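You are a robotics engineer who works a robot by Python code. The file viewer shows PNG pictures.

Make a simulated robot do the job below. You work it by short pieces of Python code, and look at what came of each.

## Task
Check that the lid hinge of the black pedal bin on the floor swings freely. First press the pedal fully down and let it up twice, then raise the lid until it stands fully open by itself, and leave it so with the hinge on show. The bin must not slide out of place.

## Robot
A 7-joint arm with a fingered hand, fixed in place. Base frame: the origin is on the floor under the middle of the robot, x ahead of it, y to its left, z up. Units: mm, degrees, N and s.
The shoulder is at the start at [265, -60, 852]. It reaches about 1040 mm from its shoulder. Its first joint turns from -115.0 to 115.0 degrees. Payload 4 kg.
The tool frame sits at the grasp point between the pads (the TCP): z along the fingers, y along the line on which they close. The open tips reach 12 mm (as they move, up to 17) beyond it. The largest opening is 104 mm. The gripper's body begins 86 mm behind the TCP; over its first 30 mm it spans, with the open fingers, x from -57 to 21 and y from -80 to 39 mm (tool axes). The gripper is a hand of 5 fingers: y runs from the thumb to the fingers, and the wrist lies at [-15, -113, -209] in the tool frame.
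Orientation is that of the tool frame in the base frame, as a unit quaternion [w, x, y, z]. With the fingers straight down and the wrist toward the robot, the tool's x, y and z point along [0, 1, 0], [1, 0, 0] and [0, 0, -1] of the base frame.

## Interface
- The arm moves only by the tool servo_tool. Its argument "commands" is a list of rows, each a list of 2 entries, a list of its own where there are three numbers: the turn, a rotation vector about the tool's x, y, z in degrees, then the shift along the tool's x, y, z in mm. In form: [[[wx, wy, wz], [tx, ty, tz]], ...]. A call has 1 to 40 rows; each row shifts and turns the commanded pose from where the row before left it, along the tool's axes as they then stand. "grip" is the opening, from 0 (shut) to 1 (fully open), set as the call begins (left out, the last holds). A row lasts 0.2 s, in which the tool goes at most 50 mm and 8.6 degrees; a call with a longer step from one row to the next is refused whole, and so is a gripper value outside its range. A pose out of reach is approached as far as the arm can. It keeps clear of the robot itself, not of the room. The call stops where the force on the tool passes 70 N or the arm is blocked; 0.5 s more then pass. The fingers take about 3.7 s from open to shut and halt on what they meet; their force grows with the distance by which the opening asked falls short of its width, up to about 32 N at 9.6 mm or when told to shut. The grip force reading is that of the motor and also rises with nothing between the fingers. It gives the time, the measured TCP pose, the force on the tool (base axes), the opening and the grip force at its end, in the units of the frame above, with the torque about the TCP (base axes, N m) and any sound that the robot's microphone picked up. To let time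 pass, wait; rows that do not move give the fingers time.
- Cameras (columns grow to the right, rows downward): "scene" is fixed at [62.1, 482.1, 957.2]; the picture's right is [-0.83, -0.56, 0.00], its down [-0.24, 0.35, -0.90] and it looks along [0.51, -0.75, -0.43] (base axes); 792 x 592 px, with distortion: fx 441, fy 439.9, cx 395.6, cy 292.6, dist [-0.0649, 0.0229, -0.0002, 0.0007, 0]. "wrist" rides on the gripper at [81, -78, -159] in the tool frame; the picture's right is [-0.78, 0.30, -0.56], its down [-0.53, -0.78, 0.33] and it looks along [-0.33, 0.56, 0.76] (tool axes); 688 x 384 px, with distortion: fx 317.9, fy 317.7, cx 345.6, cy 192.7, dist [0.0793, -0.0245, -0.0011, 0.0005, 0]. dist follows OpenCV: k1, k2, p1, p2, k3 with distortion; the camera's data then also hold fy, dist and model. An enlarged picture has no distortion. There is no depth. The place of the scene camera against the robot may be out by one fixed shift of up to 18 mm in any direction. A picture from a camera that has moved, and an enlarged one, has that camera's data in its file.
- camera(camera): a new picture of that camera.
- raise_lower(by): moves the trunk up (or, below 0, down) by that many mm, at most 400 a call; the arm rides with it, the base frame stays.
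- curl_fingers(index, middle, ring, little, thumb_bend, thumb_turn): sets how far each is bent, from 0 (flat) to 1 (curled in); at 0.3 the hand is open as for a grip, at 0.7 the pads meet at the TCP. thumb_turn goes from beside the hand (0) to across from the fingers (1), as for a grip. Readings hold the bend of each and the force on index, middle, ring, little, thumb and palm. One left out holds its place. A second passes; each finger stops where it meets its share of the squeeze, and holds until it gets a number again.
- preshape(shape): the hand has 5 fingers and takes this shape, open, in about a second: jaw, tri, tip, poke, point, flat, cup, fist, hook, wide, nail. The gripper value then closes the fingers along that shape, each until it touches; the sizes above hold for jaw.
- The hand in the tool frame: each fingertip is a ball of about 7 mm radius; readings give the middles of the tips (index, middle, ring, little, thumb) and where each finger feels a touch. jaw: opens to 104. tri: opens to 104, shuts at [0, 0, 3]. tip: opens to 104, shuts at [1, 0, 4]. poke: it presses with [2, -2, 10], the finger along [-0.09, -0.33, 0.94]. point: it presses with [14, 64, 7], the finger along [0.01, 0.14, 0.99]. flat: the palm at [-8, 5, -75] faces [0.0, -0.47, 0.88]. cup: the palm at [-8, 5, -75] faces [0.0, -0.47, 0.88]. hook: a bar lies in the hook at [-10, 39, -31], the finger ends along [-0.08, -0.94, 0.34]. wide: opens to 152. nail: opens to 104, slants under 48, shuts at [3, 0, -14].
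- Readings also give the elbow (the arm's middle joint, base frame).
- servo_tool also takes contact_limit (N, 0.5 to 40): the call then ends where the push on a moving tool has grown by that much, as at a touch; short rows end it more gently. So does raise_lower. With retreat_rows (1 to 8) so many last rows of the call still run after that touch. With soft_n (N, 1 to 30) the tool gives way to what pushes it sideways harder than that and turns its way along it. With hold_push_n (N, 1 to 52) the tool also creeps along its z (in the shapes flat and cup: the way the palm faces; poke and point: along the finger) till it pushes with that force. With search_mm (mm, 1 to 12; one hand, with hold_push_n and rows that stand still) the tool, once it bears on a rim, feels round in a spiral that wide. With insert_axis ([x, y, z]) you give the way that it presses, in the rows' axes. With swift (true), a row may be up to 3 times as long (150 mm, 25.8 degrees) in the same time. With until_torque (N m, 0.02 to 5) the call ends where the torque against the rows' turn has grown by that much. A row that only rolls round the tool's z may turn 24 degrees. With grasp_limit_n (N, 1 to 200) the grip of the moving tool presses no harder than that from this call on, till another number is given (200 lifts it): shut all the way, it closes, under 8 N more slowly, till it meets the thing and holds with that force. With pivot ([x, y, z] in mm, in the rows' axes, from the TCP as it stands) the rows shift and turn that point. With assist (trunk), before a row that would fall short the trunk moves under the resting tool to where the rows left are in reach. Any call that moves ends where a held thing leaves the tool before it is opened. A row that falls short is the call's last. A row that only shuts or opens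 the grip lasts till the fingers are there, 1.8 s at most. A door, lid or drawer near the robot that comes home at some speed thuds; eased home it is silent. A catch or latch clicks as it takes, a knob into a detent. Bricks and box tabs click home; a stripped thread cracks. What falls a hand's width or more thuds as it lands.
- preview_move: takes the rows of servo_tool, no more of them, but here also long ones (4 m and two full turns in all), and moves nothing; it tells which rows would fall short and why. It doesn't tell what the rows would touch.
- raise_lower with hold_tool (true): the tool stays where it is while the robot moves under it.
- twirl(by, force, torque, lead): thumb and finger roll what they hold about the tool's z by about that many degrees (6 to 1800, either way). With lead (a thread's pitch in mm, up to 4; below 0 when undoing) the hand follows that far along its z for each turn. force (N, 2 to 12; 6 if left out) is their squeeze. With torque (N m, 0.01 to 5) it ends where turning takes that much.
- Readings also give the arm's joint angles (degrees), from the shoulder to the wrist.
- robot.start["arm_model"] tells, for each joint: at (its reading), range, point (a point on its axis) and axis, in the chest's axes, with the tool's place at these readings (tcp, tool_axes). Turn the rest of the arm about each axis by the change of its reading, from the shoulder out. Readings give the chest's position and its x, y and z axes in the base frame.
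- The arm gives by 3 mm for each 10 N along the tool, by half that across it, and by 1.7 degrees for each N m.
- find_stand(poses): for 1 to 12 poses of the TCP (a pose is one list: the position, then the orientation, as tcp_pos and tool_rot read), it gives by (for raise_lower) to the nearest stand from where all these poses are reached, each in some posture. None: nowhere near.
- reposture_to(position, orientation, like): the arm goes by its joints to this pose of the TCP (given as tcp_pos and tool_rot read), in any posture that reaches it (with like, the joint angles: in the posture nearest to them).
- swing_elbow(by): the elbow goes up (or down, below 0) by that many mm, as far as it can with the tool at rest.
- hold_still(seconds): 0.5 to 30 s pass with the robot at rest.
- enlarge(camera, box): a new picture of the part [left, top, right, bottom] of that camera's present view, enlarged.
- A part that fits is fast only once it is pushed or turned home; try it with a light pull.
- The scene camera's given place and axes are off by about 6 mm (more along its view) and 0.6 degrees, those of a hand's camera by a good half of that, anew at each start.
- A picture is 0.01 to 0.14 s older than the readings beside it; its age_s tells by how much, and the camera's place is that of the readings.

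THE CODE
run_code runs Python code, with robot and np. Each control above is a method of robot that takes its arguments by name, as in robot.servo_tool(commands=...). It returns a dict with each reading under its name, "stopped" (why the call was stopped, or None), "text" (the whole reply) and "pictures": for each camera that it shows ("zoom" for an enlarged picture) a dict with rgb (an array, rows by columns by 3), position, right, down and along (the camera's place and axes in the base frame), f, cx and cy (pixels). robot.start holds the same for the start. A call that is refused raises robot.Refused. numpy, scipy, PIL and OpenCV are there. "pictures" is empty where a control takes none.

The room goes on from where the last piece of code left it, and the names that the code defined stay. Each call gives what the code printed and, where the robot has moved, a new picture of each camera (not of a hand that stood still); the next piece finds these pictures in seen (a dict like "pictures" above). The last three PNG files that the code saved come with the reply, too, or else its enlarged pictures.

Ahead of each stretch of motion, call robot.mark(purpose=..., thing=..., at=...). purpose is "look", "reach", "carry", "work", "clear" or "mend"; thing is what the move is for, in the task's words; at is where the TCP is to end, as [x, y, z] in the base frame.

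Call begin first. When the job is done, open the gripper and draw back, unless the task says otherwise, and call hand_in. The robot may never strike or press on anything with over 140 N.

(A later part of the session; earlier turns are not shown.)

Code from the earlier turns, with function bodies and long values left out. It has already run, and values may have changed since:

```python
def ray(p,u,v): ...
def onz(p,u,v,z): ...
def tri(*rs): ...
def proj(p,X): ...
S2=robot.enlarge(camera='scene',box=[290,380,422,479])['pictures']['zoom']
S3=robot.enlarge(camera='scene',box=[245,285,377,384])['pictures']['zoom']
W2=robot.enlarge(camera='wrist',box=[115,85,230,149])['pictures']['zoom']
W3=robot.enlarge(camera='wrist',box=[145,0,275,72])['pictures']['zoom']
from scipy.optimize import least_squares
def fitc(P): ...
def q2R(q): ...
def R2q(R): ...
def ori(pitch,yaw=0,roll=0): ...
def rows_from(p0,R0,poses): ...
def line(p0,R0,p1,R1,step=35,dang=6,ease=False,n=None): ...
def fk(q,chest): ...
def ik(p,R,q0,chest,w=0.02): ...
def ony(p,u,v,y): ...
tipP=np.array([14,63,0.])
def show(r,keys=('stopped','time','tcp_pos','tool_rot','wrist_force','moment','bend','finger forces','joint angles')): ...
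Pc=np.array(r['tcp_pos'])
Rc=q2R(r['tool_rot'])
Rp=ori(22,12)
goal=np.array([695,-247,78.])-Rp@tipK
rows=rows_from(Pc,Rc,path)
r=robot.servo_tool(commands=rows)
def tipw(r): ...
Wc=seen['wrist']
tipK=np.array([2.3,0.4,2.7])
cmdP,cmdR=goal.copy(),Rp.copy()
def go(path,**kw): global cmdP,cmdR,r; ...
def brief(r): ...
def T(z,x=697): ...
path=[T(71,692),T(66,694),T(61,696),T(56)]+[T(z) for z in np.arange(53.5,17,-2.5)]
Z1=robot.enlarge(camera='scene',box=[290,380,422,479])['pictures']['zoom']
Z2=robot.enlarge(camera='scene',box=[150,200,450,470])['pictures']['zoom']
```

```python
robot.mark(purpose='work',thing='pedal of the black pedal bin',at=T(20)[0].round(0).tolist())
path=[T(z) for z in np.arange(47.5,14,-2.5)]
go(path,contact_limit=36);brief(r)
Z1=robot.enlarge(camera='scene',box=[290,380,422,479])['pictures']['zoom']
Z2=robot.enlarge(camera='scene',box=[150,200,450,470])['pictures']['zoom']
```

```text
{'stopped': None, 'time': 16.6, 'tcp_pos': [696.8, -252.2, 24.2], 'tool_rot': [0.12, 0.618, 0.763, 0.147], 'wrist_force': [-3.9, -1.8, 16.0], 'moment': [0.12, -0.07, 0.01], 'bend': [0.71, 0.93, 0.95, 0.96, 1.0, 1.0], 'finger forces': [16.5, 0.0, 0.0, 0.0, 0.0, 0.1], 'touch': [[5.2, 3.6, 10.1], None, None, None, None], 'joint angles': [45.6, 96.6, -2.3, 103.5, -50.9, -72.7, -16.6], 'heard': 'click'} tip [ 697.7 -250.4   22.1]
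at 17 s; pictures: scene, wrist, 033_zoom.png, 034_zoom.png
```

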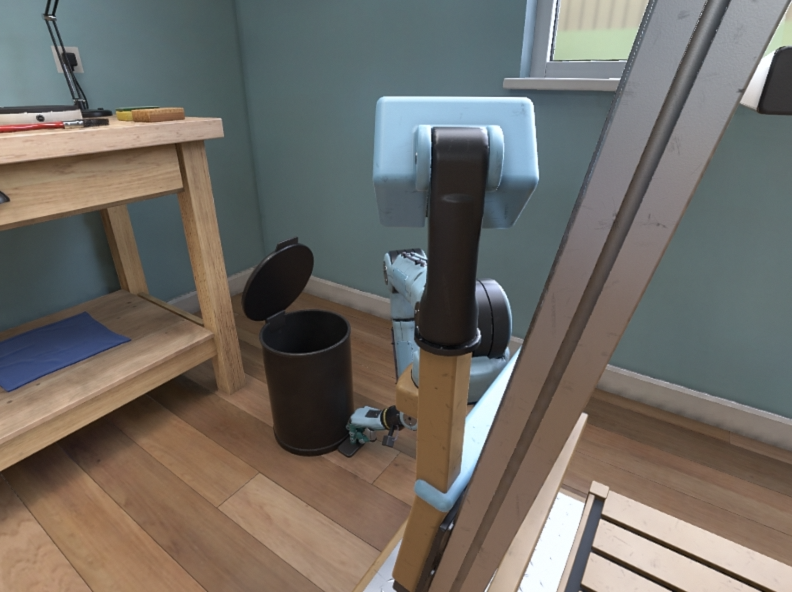

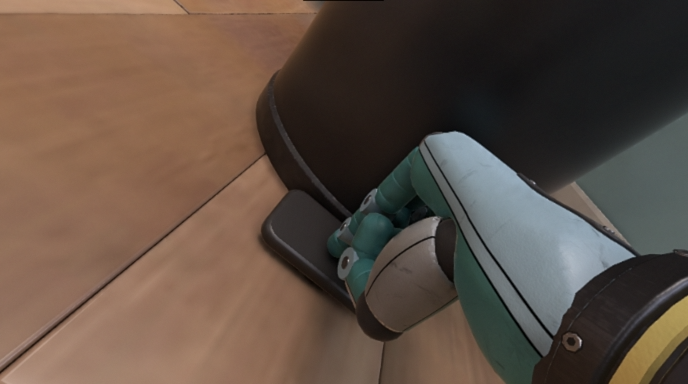

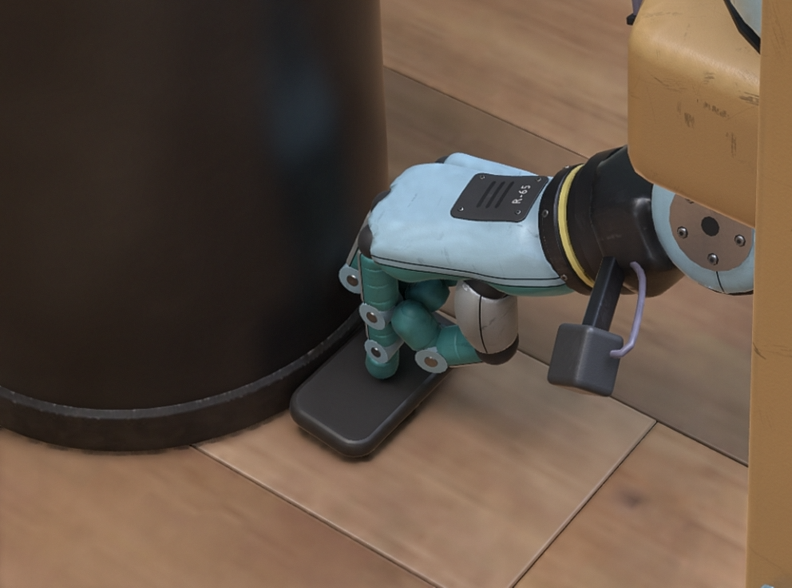

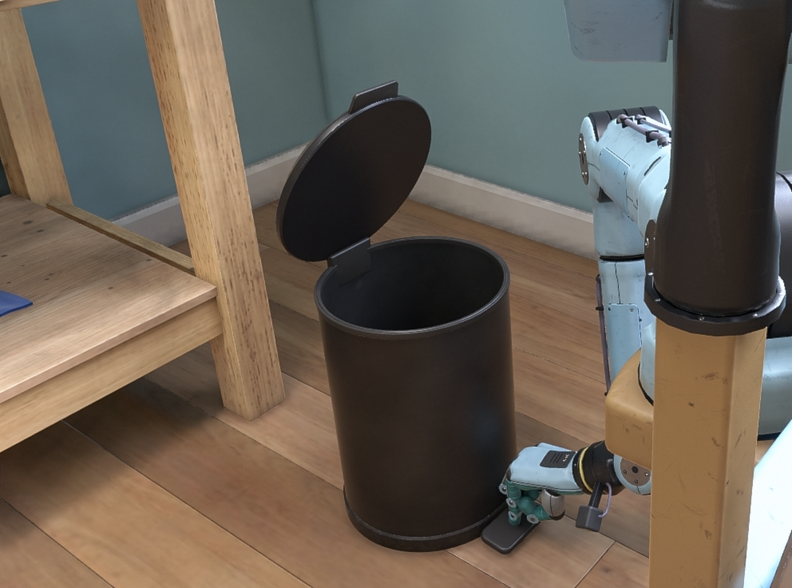

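```python
H1=robot.enlarge(camera='scene',box=[215,230,360,339])['pictures']['zoom']
go([T(13.5),T(12)],contact_limit=15);brief(r)
H2=robot.enlarge(camera='scene',box=[215,230,360,339])['pictures']['zoom']
if tipw(r)[2]>21.0:
    robot.mark(purpose='work',thing='pedal of the black pedal bin',at=T(60)[0].round(0).tolist())
    go([T(z) for z in [16,20,24,28,32,35,38,41,44,47,50,53,57,60]]);brief(r)
    Z2=robot.enlarge(camera='scene',box=[150,200,450,470])['pictures']['zoom']
```

```text
{'stopped': None, 'time': 17.5, 'tcp_pos': [696.6, -252.1, 26.4], 'tool_rot': [0.121, 0.617, 0.763, 0.149], 'wrist_force': [-4.7, 0.1, 29.4], 'moment': [0.16, -0.09, 0.05], 'bend': [0.71, 0.93, 0.95, 0.96, 1.0, 1.0], 'finger forces': [28.7, 0.0, 0.0, 0.0, 0.0, 0.1], 'touch': [[4.5, 4.2, 10.8], None, None, None, None], 'joint angles': [45.7, 96.7, -2.3, 103.4, -51.1, -72.9, -16.6]} tip [ 697.5 -250.3   24.3]
{'stopped': None, 'time': 20.6, 'tcp_pos': [696.2, -250.2, 62.3], 'tool_rot': [0.119, 0.617, 0.764, 0.144], 'wrist_force': [0.2, 0.4, 0.6], 'moment': [0.0, -0.03, 0.01], 'bend': [0.72, 0.93, 0.95, 0.96, 1.0, 1.0], 'finger forces': [0.0, 0.0, 0.0, 0.2, 0.0, 0.0], 'joint angles': [45.3, 91.5, -2.4, 109.8, -50.4, -73.2, -17.6], 'heard': 'thud'} tip [ 693.3 -249.    58.9]
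at 21 s; pictures: scene, wrist, 036_zoom.png, 038_zoom.png, 040_zoom.png
```

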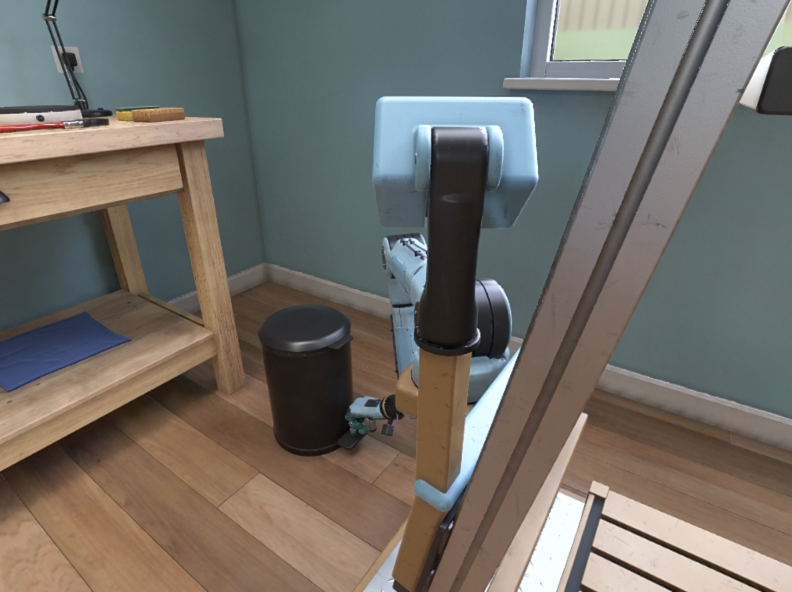

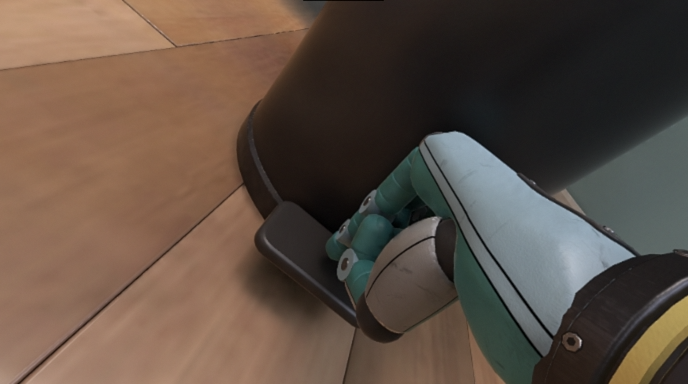

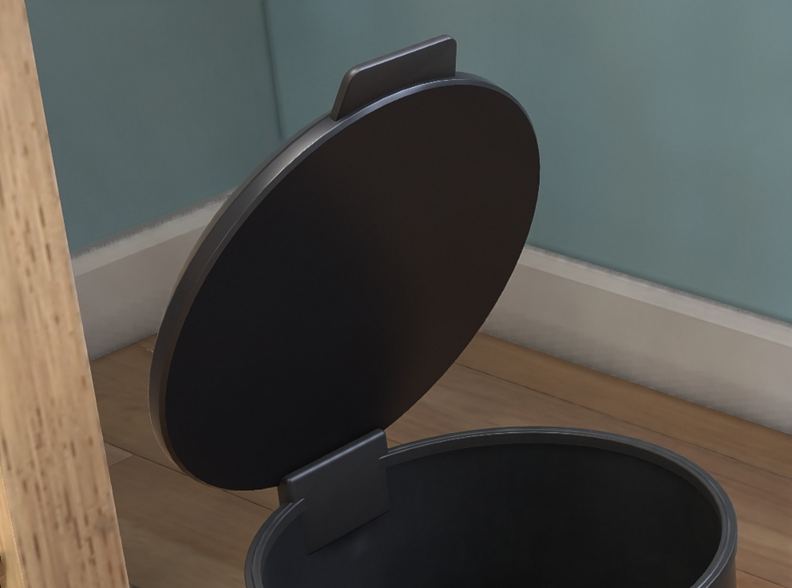

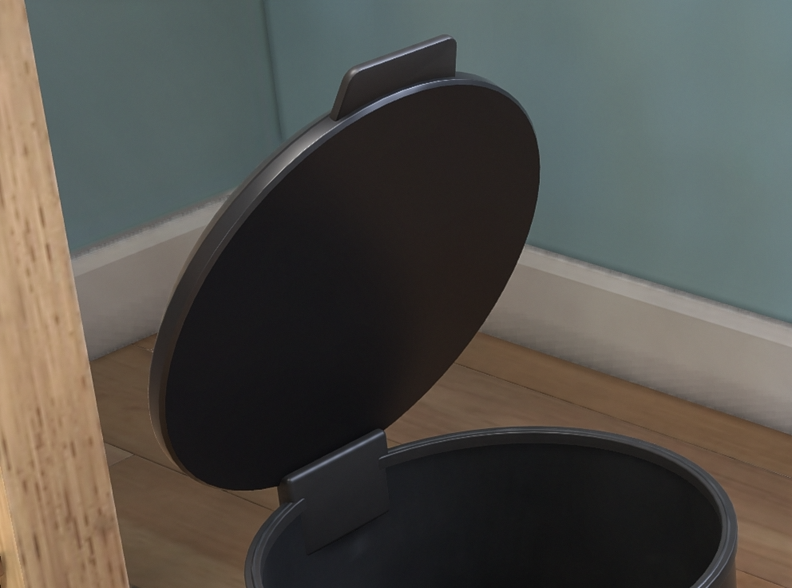

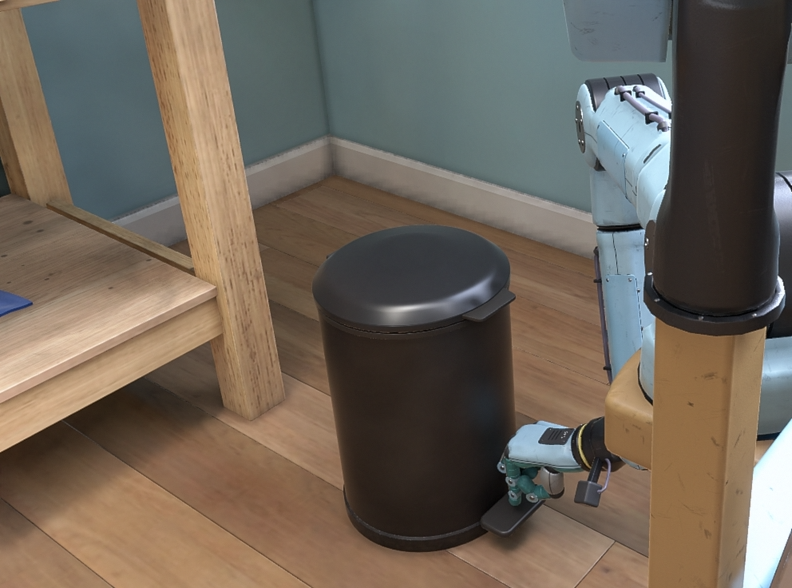

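```python
robot.mark(purpose='work',thing='pedal of the black pedal bin',at=T(22)[0].round(0).tolist())
go([T(56),T(53)]+[T(z) for z in np.linspace(50.5,13.5,15)],contact_limit=38);brief(r)
H3=robot.enlarge(camera='scene',box=[215,230,360,339])['pictures']['zoom']
d=np.abs(H3['rgb'].astype(float)-H2['rgb']).mean();print('difference to first press',d)
if not r['stopped'] and tipw(r)[2]<25:
    robot.mark(purpose='work',thing='pedal of the black pedal bin',at=T(60)[0].round(0).tolist())
    go([T(z) for z in [17,21,25,29,32,35,37.5,39.5,41,42,43,44,45,46,47,48,49.5,52,56,60]]);brief(r)
    Z2=robot.enlarge(camera='scene',box=[230,285,400,475])['pictures']['zoom']
```

```text
{'stopped': None, 'time': 24.5, 'tcp_pos': [696.4, -249.5, 24.2], 'tool_rot': [0.121, 0.617, 0.763, 0.15], 'wrist_force': [-2.7, 1.3, 23.5], 'moment': [0.14, -0.09, 0.06], 'bend': [0.71, 0.93, 0.95, 0.96, 1.0, 1.0], 'finger forces': [23.9, 0.0, 0.1, 0.0, 0.1, 0.0], 'touch': [[5.3, 3.8, 9.9], None, None, None, None], 'joint angles': [45.5, 96.9, -2.4, 103.3, -51.0, -73.0, -16.4], 'heard': 'click'} tip [ 697.4 -246.3   21.6]
difference to first press 0.8124305698710461
{'stopped': None, 'time': 29.0, 'tcp_pos': [696.0, -250.0, 60.8], 'tool_rot': [0.119, 0.617, 0.764, 0.144], 'wrist_force': [-0.2, 0.6, -0.3], 'moment': [0.01, -0.01, 0.01], 'bend': [0.71, 0.93, 0.95, 0.96, 1.0, 1.0], 'finger forces': [0.0, 0.1, 0.0, 0.0, 0.1, 0.0], 'joint angles': [45.1, 91.7, -2.5, 109.6, -50.3, -73.3, -17.4], 'heard': 'thud'} tip [ 696.5 -246.7   57.8]
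at 29 s; pictures: scene, wrist, 043_zoom.png, 045_zoom.png
```

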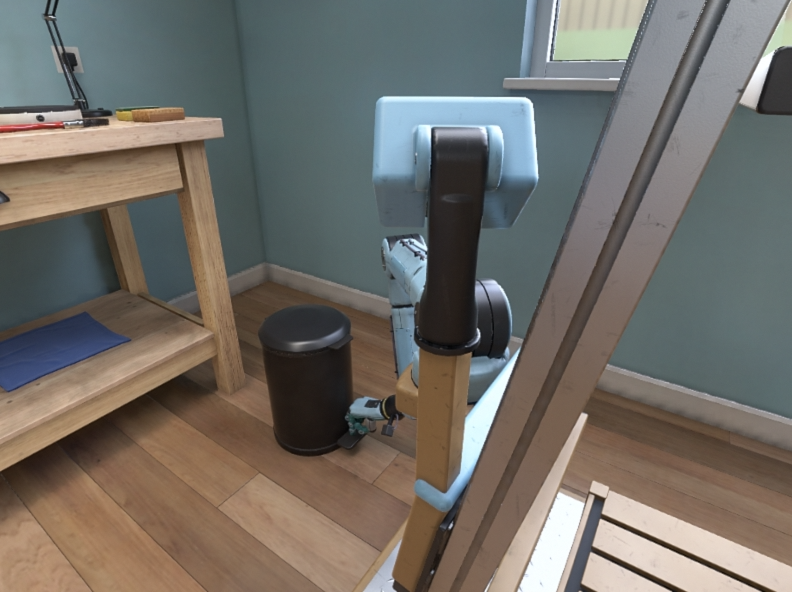

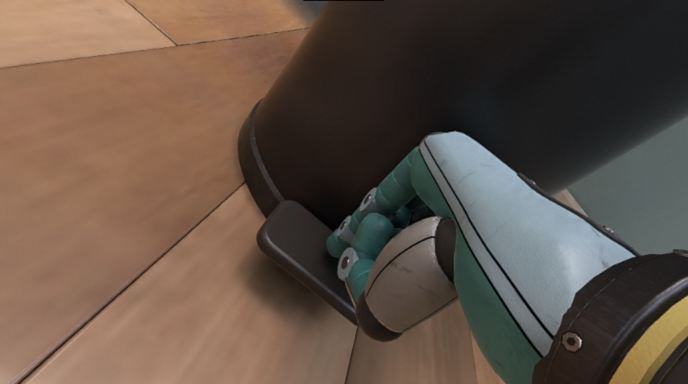

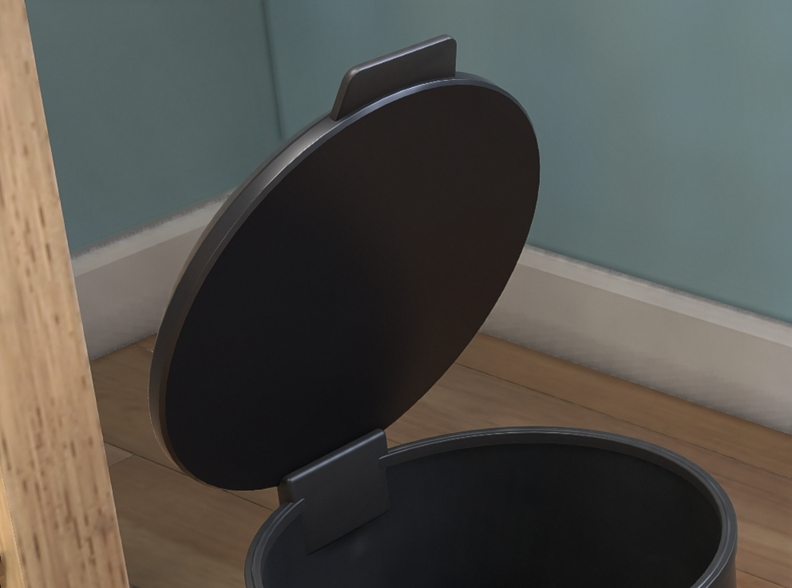

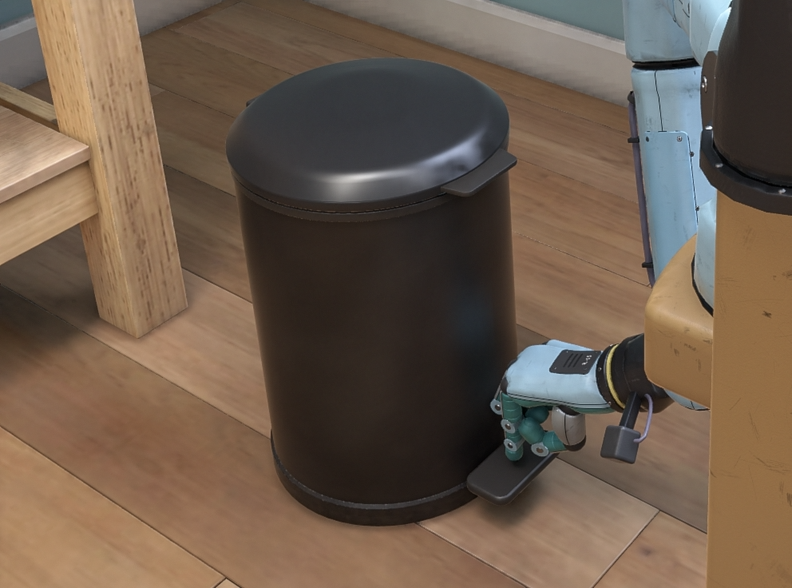

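```python
ya,yb=-214.5,-282.5
print('closed',ony(S3,551,377,ya),ony(S3,653,309,yb))
print('open',ony(H1,347,69,ya),ony(H1,452,32,yb))
print('block top',ony(H1,291,481,ya),ony(H1,385,431,yb),'rear',ony(H1,279,479,ya),ony(S3,125,198,ya))
print('lid rim front open',ony(H1,396,92,-248.5))
A=(ony(S3,551,377,ya)+ony(S3,653,309,yb))/2;B=(ony(H1,347,69,ya)+ony(H1,452,32,yb))/2
for hz in (348,352,356,360):
    h=least_squares(lambda x:np.hypot(A[0]-x,A[2]-hz)-np.hypot(B[0]-x,B[2]-hz),[980.]).x[0]
    print(hz,h,np.hypot(A[0]-h,A[2]-hz),np.degrees(np.arctan2(B[2]-hz,h-B[0])-np.arctan2(A[2]-hz,h-A[0])))
chest=np.array(r['chest position'])
def arc(a,rad=265,hx=981,hz=353,off=-9):
    a=np.radians(a);u=np.array([-np.cos(a),0,np.sin(a)]);n=np.array([np.sin(a),0,np.cos(a)])
    return np.array([hx,-249,hz])+rad*u+off*n
for name,tp,pit,yaw,roll in [('point',tipP,65,12,0),('point',tipP,70,20,0),('point',tipP,75,25,0),('point',tipP,72,20,40),('poke',tipK,85,10,60),('poke',tipK,80,10,90),('poke',tipK,90,20,45)]:
    Rl=ori(pit,yaw,roll)
    poses=[(np.array([670,-255,200])-Rl@tipP*0,Rp)]+[(np.array([690,-255,330])-Rl@tp,Rl)]+[(arc(a)-Rl@tp,Rl) for a in range(0,101,20)]
    print(name,pit,yaw,roll,robot.preview_move(commands=rows_from(cmdP,cmdR,poses))['text'].split('\n')[0])
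    print('   finger dir',(Rl@(np.array([0.01,.14,.99]) if name=='point' else np.array([-.09,-.33,.94]))).round(2),'x',Rl[:,0].round(2))
    q=np.array(r['joint angles']);p,R=cmdP,cmdR
    for i,(p1,R1) in enumerate(poses):
        for pp,RR in line(p,R,p1,R1,60,10): q,e=ik(pp,RR,q,chest)
        p,R=p1,R1
        if i in(2,4,7):print('    ',q.round(0),round(e,1),fk(q,chest)[2][5].round(0))
```

```text
closed [ 710.39458041 -214.5         355.76267086] [ 709.22964637 -282.5         355.99370338]
open [ 884.57581466 -214.5         604.92670053] [ 885.55566689 -282.5         604.4864202 ]
block top [ 967.4117445 -214.5        361.5006741] [ 969.4255276  -282.5         361.15876892] rear [ 977.05582365 -214.5         359.74162177] [ 978.72815736 -214.5         360.99896062]
lid rim front open [ 891.60373652 -248.5         582.41374476]
348 985.2701100475128 275.5706329680278 67.03878204655739
352 979.5908353420579 269.80659582923636 68.6680539324545
356 973.911560637452 264.099475338992 70.36809830780194
360 968.2322859321404 258.45304199733613 72.14282958224025
point 65 12 0 every row is in reach
   finger dir [ 0.93  0.21 -0.29] x [-0.21  0.98  0.  ]
     [  61.   84.    1.  119.  -78. -107.  -23.] 0.0 [ 464. -332.  272.]
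     [  58.   59.    7.  133.  -69. -101.  -13.] 0.0 [ 520. -332.  445.]
     [ 45.  52.  18. 107. -48. -76.   7.] 0.0 [ 766. -332.  544.]
point 70 20 0 every row is in reach
   finger dir [ 0.92  0.34 -0.21] x [-0.34  0.94  0.  ]
     [  60.   86.    1.  111.  -86. -108.  -18.] 0.0 [ 484. -364.  250.]
     [  58.   62.    6.  125.  -77. -104.   -8.] 0.0 [ 541. -364.  422.]
     [ 45.  57.  17.  99. -57. -81.  13.] 0.0 [ 787. -364.  521.]
point 75 25 0 every row is in reach
   finger dir [ 0.9   0.43 -0.12] x [-0.42  0.91  0.  ]
     [  60.   89.    2.  105.  -90. -111.  -14.] 0.0 [ 504. -380.  228.]
     [  58.   65.    7.  120.  -82. -107.   -6.] 0.0 [ 560. -380.  400.]
     [ 45.  61.  18.  93. -62. -86.  17.] 0.0 [ 806. -380.  499.]
point 72 20 40 every row is in reach
   finger dir [ 0.95  0.26 -0.2 ] x [-0.08  0.79  0.61]
     [  67.   91.   10.  125.  -71. -106.   -0.] 0.0 [ 453. -248.  262.]
     [  67.   67.   22.  142.  -56. -100.    5.] 0.0 [ 509. -248.  435.]
     [ 53.  57.  39. 115. -30. -74.  17.] 0.0 [ 755. -248.  534.]
poke 85 10 60 every row is in reach
   finger dir [ 0.86  0.4  -0.32] x [-0.01  0.51  0.86]
     [  74.   95.   23.  130.  -60. -111.   11.] 0.0 [ 486. -198.  291.]
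     [  75.   74.   42.  144.  -40. -103.   10.] 0.0 [ 543. -198.  463.]
     [ 60.  69.  60. 113. -14. -79.  12.] 0.0 [ 788. -198.  562.]
poke 80 10 90 would fall short: row 4, 5, 6 (row 4: joint 4 at its end (1 is at the shoulder); short by 41.0 mm and 0.0 degrees; another posture of the arm reaches the last pose; with assist the robot looks for a place from which the rows are in reach)
   finger dir [ 0.84  0.48 -0.25] x [0.17 0.03 0.98]
     [  78.   92.   30.  141.  -37. -100.   28.] 0.0 [ 488. -174.  364.]
     [ 78.  71.  52. 147. -15. -92.  31.] 22.5 [ 558. -187.  515.]
     [ 62.  65.  70. 115.  15. -71.  21.] 0.0 [ 790. -174.  635.]
poke 90 20 45 every row is in reach
   finger dir [ 0.83  0.48 -0.3 ] x [-0.24  0.66  0.71]
     [  70.   93.   16.  120.  -74. -112.   11.] 0.0 [ 494. -257.  251.]
     [  71.   70.   30.  136.  -59. -105.   15.] 0.0 [ 550. -257.  424.]
     [ 56.  65.  46. 107. -35. -81.  24.] 0.0 [ 796. -257.  523.]
at 29 s; pictures: scene, wrist
```

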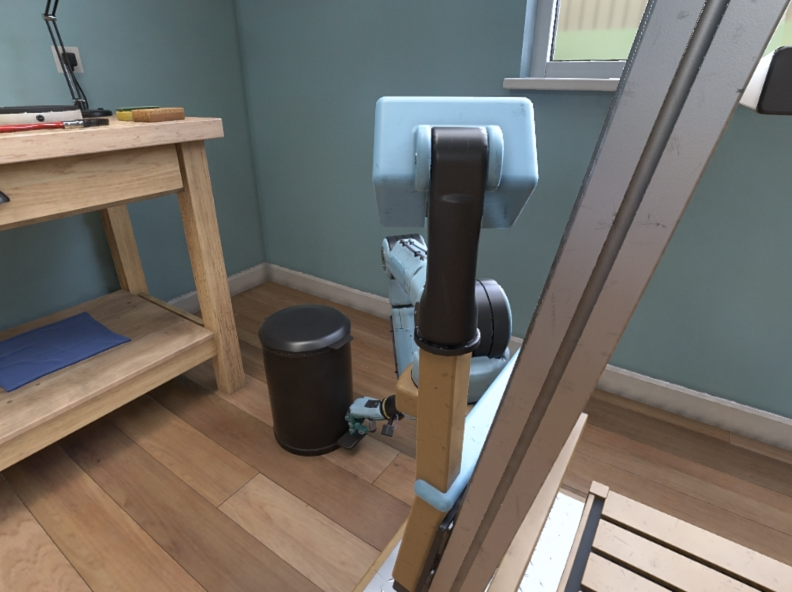

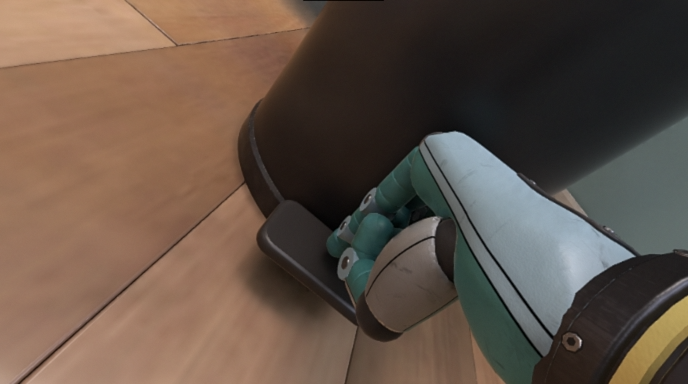

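```python
Rl=ori(68,15,10)
pre=np.array([688,-257,328.])-Rl@tipP
path=line(cmdP,cmdR,pre,Rl,step=40,dang=7,ease=True)
def arc(a,rad=254,hx=973,hz=356,off=-11):
    a=np.radians(a);u=np.array([-np.cos(a),0,np.sin(a)]);n=np.array([np.sin(a),0,np.cos(a)])
    return np.array([hx,-249,hz])+rad*u+off*n
t=robot.preview_move(commands=rows_from(cmdP,cmdR,path+[(arc(a)-Rl@tipP,Rl) for a in range(0,111,10)]))['text'];print(t)
if t.startswith('every'):
    robot.mark(purpose='reach',thing='lid of the black pedal bin',at=pre.round(0).tolist())
    go(path);brief(r)
    r=robot.preshape(shape='point');brief(r);print(r['fingertips'])
    Z1=robot.enlarge(camera='scene',box=[280,300,412,399])['pictures']['zoom']
    Z2=robot.enlarge(camera='wrist',box=[230,70,470,204])['pictures']['zoom']
    print(proj(Z1,tipw(r)),proj(Z2,tipw(r)))
    print(proj(Z2,[[708.4,-214.5,355],[707.3,-282.3,355]]))
```

```text
every row is in reach
fingertips at the last pose, as now bent (base frame): [[1032.0, -250.0, 537.0], [988.0, -274.0, 550.0], [982.0, -291.0, 547.0], [978.0, -304.0, 547.0], [991.0, -258.0, 551.0]]
{'stopped': None, 'time': 31.5, 'tcp_pos': [668.2, -265.1, 268.2], 'tool_rot': [0.299, 0.56, 0.615, 0.468], 'wrist_force': [-0.4, 0.1, -0.6], 'moment': [-0.01, 0.02, 0.0], 'bend': [0.71, 0.93, 0.95, 0.96, 1.0, 1.0], 'finger forces': [0.1, 0.0, 0.0, 0.1, 0.0, 0.0], 'joint angles': [76.2, 90.4, 9.7, 117.2, -88.0, -96.0, -19.3]} tip [ 670.5 -261.3  267.5]
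{'stopped': None, 'time': 33.1, 'tcp_pos': [668.5, -265.0, 268.0], 'tool_rot': [0.3, 0.56, 0.613, 0.47], 'wrist_force': [0.1, 0.6, -0.1], 'moment': [0.01, -0.02, -0.01], 'bend': [0.27, 0.98, 0.97, 0.96, 1.0, 0.58], 'finger forces': [0.0, 0.0, 0.1, 0.1, 0.0, 0.0], 'joint angles': [76.2, 90.6, 9.8, 117.1, -88.1, -96.2, -19.2]} tip [ 691.3 -256.3  329.8]
[[13.8, 65.0, -0.9], [-9.9, -7.3, -54.1], [-25.4, -10.1, -59.5], [-36.5, -10.9, -61.7], [18.1, 33.8, -27.4]]
[[442.99151217 309.25510015]] [[362.89675467 254.94318296]]
[[234.03304812 113.67026999]
 [466.84101383 220.62939407]]
at 33 s; pictures: scene, wrist, 058_zoom.png, 059_zoom.png
```

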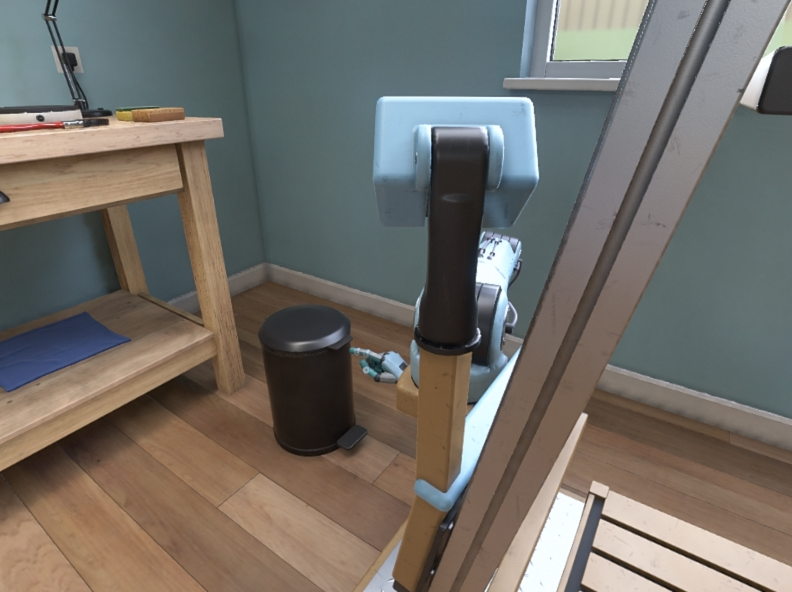

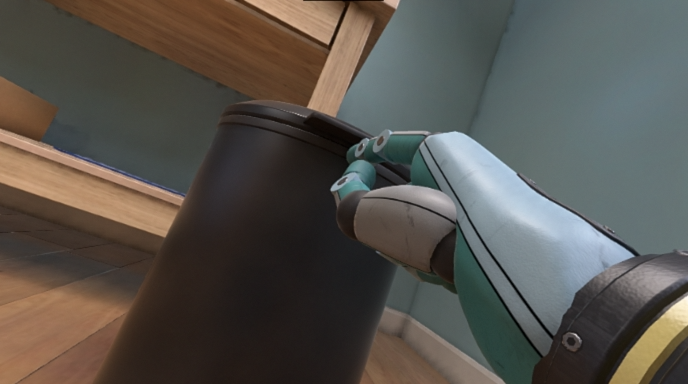

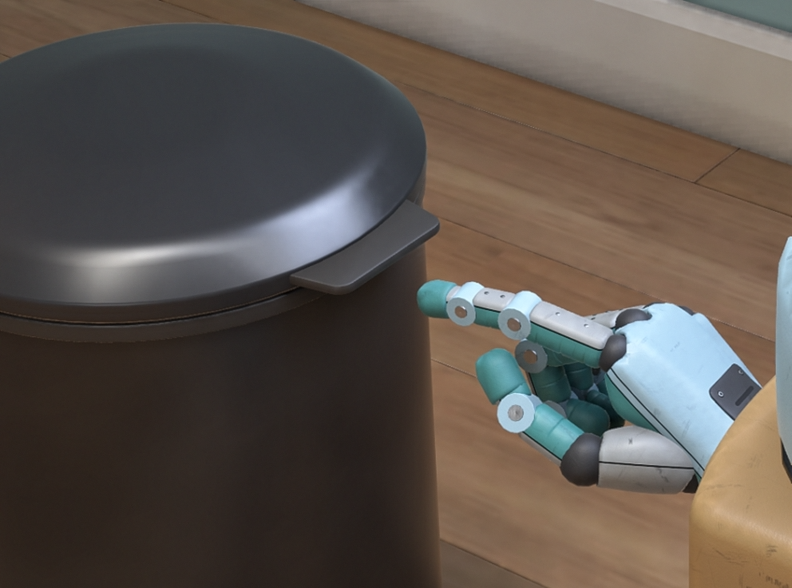

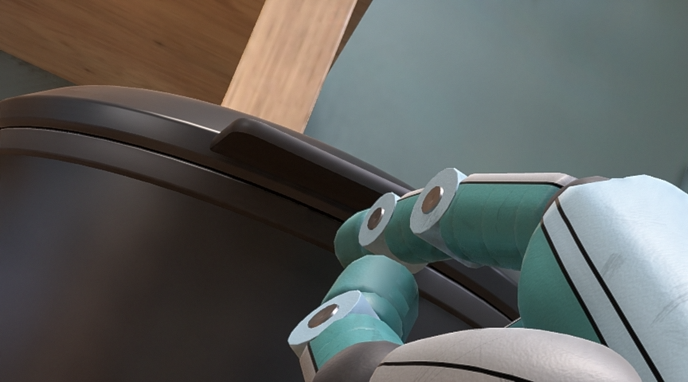

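```python
tp=tipw(r);o,d=ray(Z1,436,299);dS=(tp-o)-d*np.dot(tp-o,d);print('scene offset',dS)
def rayS(p,u,v):
    o,d=ray(p,u,v);return o+dS,d
print('tab corner +y',tri(rayS(S3,551,377),ray(Z2,238,116)))
print('tab root +y',tri(rayS(S3,500,361),ray(Z2,218,135)))
print('3 views',tri(rayS(S3,551,377),ray(Z2,238,116),ray(W3,84,151)))
print('-y',tri(rayS(S3,653,309),ray(W3,254,273)))
```

```text
scene offset [-3.76076905  0.07202592 -3.90333527]
tab corner +y (array([ 705.8594587 , -214.78132416,  353.07476695]), [1.2, 1.2])
tab root +y (array([ 731.12960296, -211.10996596,  354.61411029]), [1.7, 1.7])
3 views (array([ 705.97801281, -215.00488016,  352.96575128]), [1.3, 1.2, 0.3])
-y (array([ 705.81829538, -282.13418161,  352.74077226]), [0.7, 0.7])
at 33 s; pictures: none, as the robot has not moved
```

```python
tipP=np.array(r['fingertips'][0])
def arc(a,rad=255,hx=970.5,hz=353,off=-11):
    a=np.radians(a);u=np.array([-np.cos(a),0,np.sin(a)]);n=np.array([np.sin(a),0,np.cos(a)])
    return np.array([hx,-248.5,hz])+rad*u+off*n
def L(t): return (np.array(t,float)-Rl@tipP,Rl)
robot.mark(purpose='reach',thing='lid of the black pedal bin',at=L([715,-248.5,339])[0].round(0).tolist())
go([L(t) for t in [(696,-254.5,330),(700.5,-253,330),(705,-251.5,330.5),(709.5,-250,331.5),(713,-249,334),(715,-248.5,338)]],contact_limit=6);brief(r)
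if not r['stopped']:
    robot.mark(purpose='work',thing='lid of the black pedal bin',at=L(arc(75,252))[0].round(0).tolist())
    go([L(arc(a)) for a in (0,1,2,3,4)],contact_limit=12);brief(r)
    if not r['stopped'] and r['finger forces'][0]>0.4:
        go([L(arc(a,max(252,255-(a-4)*0.2))) for a in (6,9,13,18,23,28,33,38,43,48,53,58,63,67,71,74,76)]);brief(r)
Z1=robot.enlarge(camera='scene',box=[210,215,400,357])['pictures']['zoom']
Z2=robot.enlarge(camera='wrist',box=[230,70,470,204])['pictures']['zoom']
```

```text
{'stopped': None, 'time': 35.0, 'tcp_pos': [692.2, -255.1, 275.9], 'tool_rot': [0.299, 0.559, 0.615, 0.469], 'wrist_force': [0.9, -0.6, 0.0], 'moment': [0.03, 0.02, -0.03], 'bend': [0.29, 1.0, 1.0, 1.0, 0.98, 0.87], 'finger forces': [0.1, 0.0, 0.0, 0.0, 0.0, 0.0], 'joint angles': [74.3, 89.7, 12.3, 117.9, -85.1, -94.7, -19.7]} tip [ 714.9 -245.5  334.4]
{'stopped': None, 'time': 36.7, 'tcp_pos': [695.2, -255.7, 297.2], 'tool_rot': [0.299, 0.559, 0.615, 0.469], 'wrist_force': [-0.9, -0.6, -1.6], 'moment': [0.0, 0.0, -0.01], 'bend': [0.28, 1.0, 1.0, 1.0, 0.98, 0.87], 'finger forces': [1.2, 0.0, 0.0, 0.0, 0.0, 0.0], 'touch': [[14.0, 66.7, -15.0], None, None, None, None], 'joint angles': [74.4, 87.0, 12.8, 120.7, -84.4, -94.6, -19.9]} tip [ 718.6 -245.8  357. ]
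{'stopped': None, 'time': 40.8, 'tcp_pos': [879.7, -254.9, 532.6], 'tool_rot': [0.3, 0.56, 0.614, 0.469], 'wrist_force': [-1.1, -0.4, 0.2], 'moment': [0.01, 0.03, 0.02], 'bend': [0.28, 1.0, 1.0, 1.0, 0.98, 0.87], 'finger forces': [0.3, 0.0, 0.0, 0.0, 0.1, 0.0], 'touch': [[9.9, 69.8, 5.2], None, None, None, None], 'joint angles': [65.7, 56.7, 34.3, 125.0, -55.5, -79.1, -4.0]} tip [ 903.1 -245.1  592.4]
at 41 s; pictures: scene, wrist, 064_zoom.png, 065_zoom.png
```

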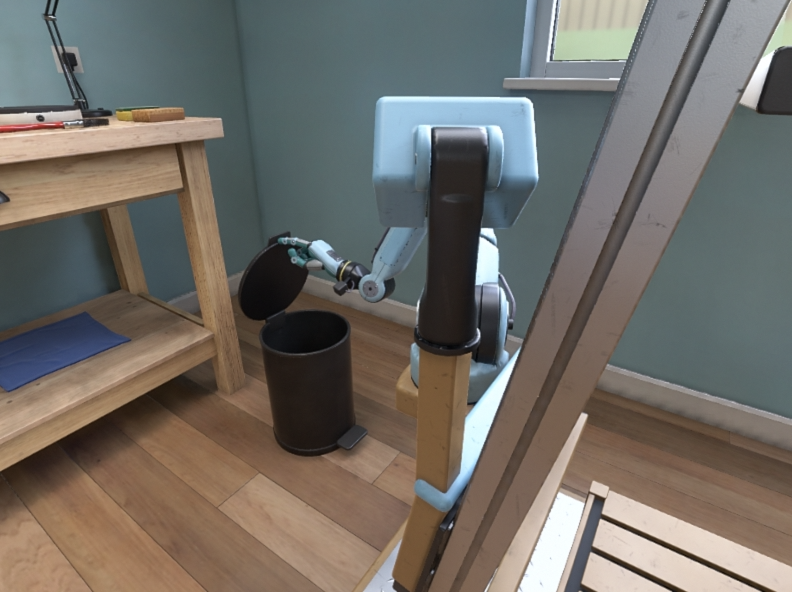

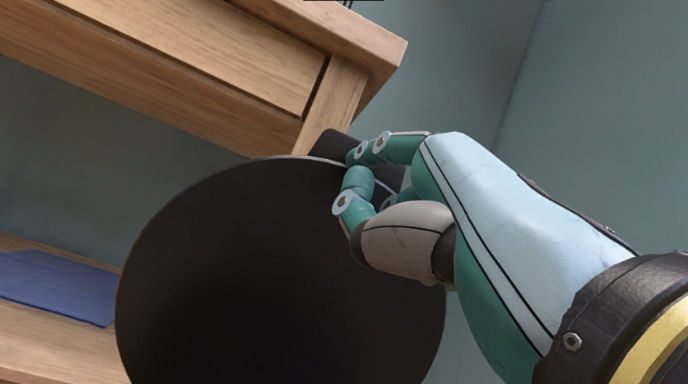

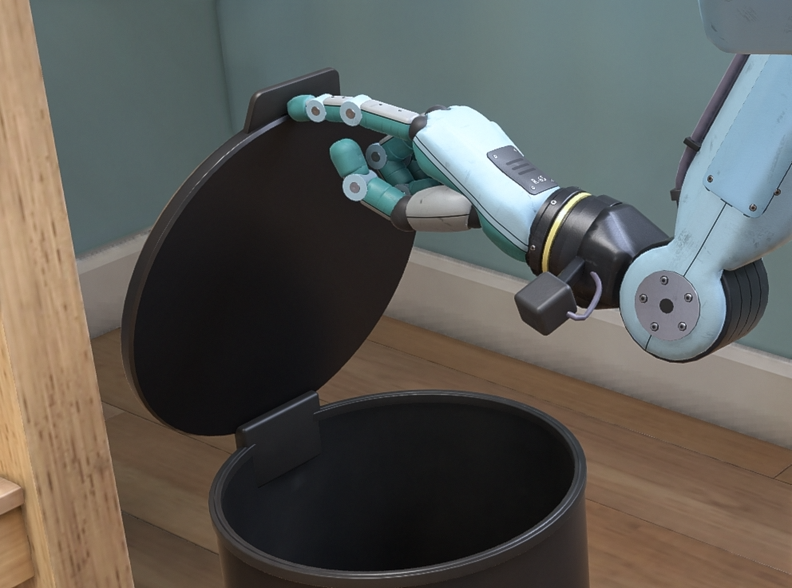

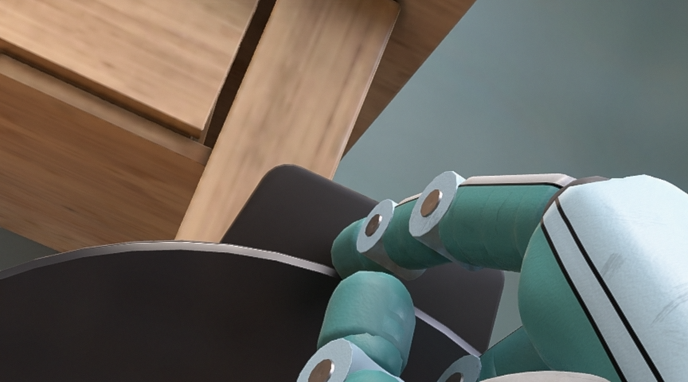

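```python
robot.mark(purpose='work',thing='lid of the black pedal bin',at=L(arc(95,255))[0].round(0).tolist())
go([L(arc(a,min(255,252+(a-76)*0.5))) for a in np.linspace(77.1,95,18)],contact_limit=2.5);brief(r)
H4=robot.enlarge(camera='scene',box=[190,215,360,342])['pictures']['zoom']
for a in (90,95,100,105,110):
    c=arc(a,265,off=0)-dS;print(a,proj(H4,[c+[0,34,0],c-[0,34,0]]).round(0).tolist())
```

```text
{'stopped': None, 'time': 44.9, 'tcp_pos': [960.9, -253.4, 544.7], 'tool_rot': [0.299, 0.559, 0.615, 0.469], 'wrist_force': [0.8, 0.6, 0.6], 'moment': [0.01, 0.04, -0.02], 'bend': [0.29, 1.0, 1.0, 1.0, 0.98, 0.87], 'finger forces': [0.0, 0.0, 0.1, 0.1, 0.0, 0.0], 'joint angles': [59.2, 58.2, 36.3, 113.7, -50.6, -72.5, -0.2]} tip [ 983.7 -243.9  604.2]
90 [[299.0, 72.0], [392.0, 44.0]]
95 [[273.0, 67.0], [366.0, 39.0]]
100 [[247.0, 66.0], [340.0, 38.0]]
105 [[223.0, 67.0], [316.0, 40.0]]
110 [[201.0, 73.0], [294.0, 45.0]]
at 45 s; pictures: scene, wrist, 068_zoom.png
```

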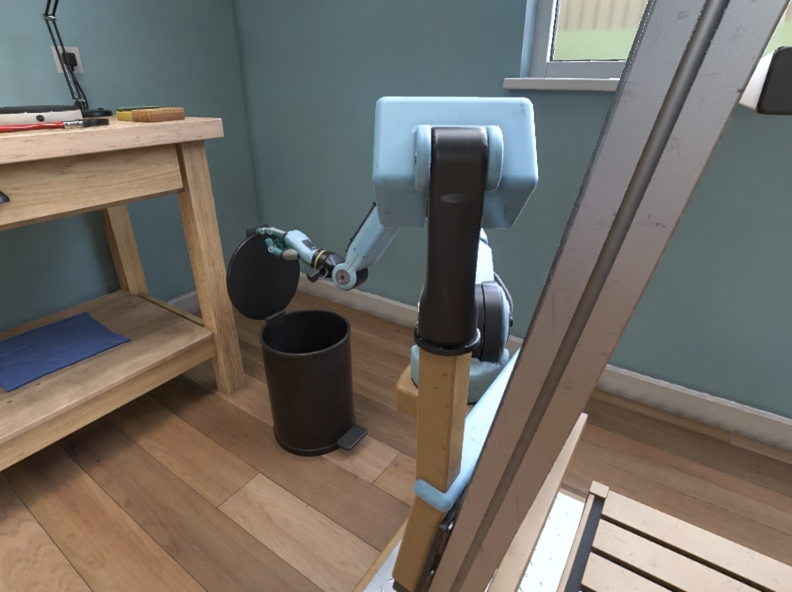

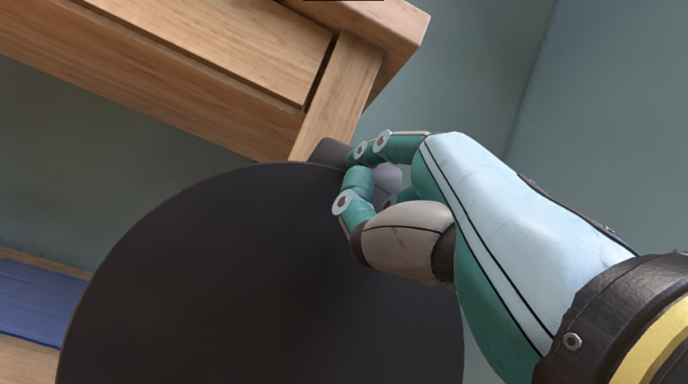

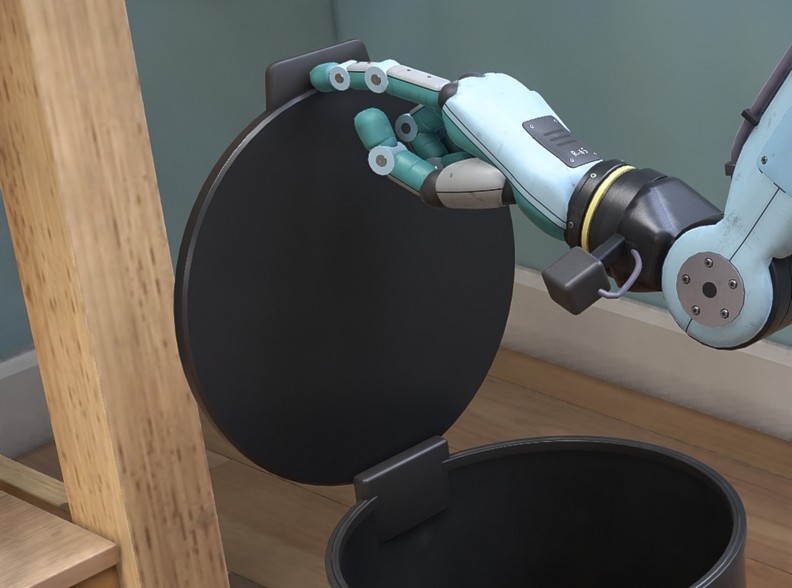

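```python
H5=robot.enlarge(camera='scene',box=[190,215,360,342])['pictures']['zoom']
Z2=robot.enlarge(camera='wrist',box=[230,70,470,204])['pictures']['zoom']
```

```text
at 45 s; pictures: 070_zoom.png, 071_zoom.png
```

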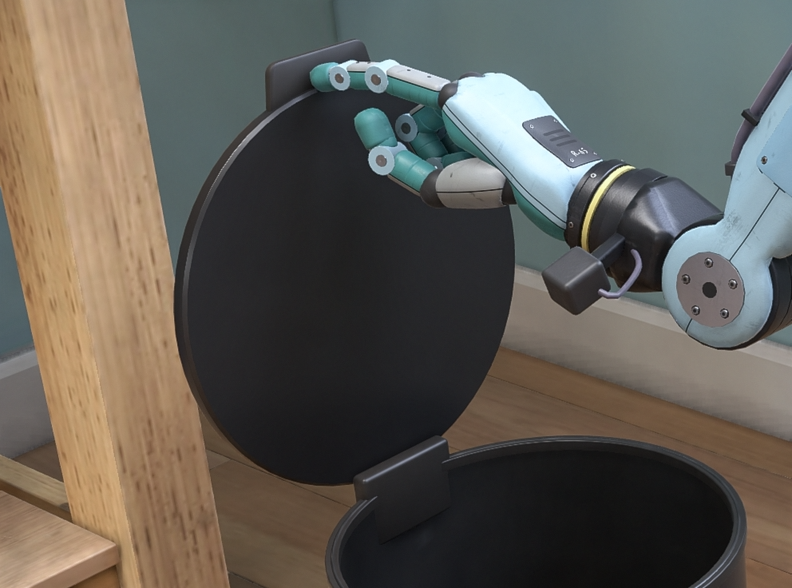

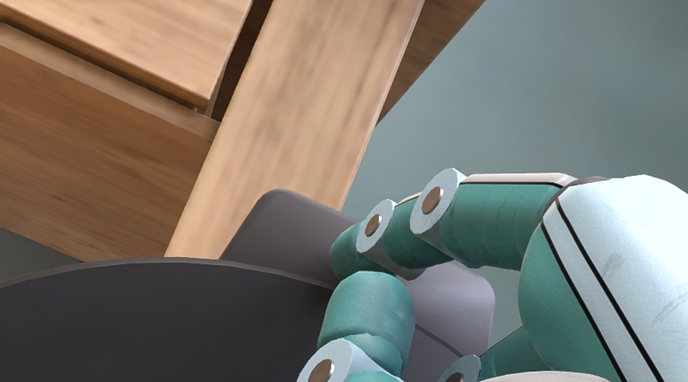

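```python
robot.mark(purpose='work',thing='lid of the black pedal bin',at=L(arc(99,255))[0].round(0).tolist())
go([L(arc(a)) for a in np.arange(95.3,98.1,0.3)],contact_limit=2.0);brief(r)
H5=robot.enlarge(camera='scene',box=[190,215,360,342])['pictures']['zoom']
Z2=robot.enlarge(camera='wrist',box=[230,70,470,204])['pictures']['zoom']
```

```text
{'stopped': "stopped in row 4: the force on the tool changed by as much as was asked; the commanded pose now lies on the row's line, as far along as the tool got", 'time': 46.3, 'tcp_pos': [964.3, -252.6, 545.8], 'tool_rot': [0.299, 0.56, 0.614, 0.469], 'wrist_force': [-0.4, 0.4, 0.0], 'moment': [-0.01, -0.05, 0.0], 'bend': [0.29, 1.0, 1.0, 1.0, 0.98, 0.87], 'finger forces': [0.5, 0.0, 0.0, 0.1, 0.0, 0.0], 'touch': [[10.3, 68.3, 4.4], None, None, None, None], 'joint angles': [58.9, 58.4, 36.3, 113.3, -50.4, -72.4, -0.2], 'stopped in row 4': "the force on the tool changed by as much as was asked; the commanded pose now lies on the row's line, as far along as the tool got"} tip [ 987.1 -243.3  605.3]
at 46 s; pictures: scene, wrist, 073_zoom.png, 074_zoom.png
```

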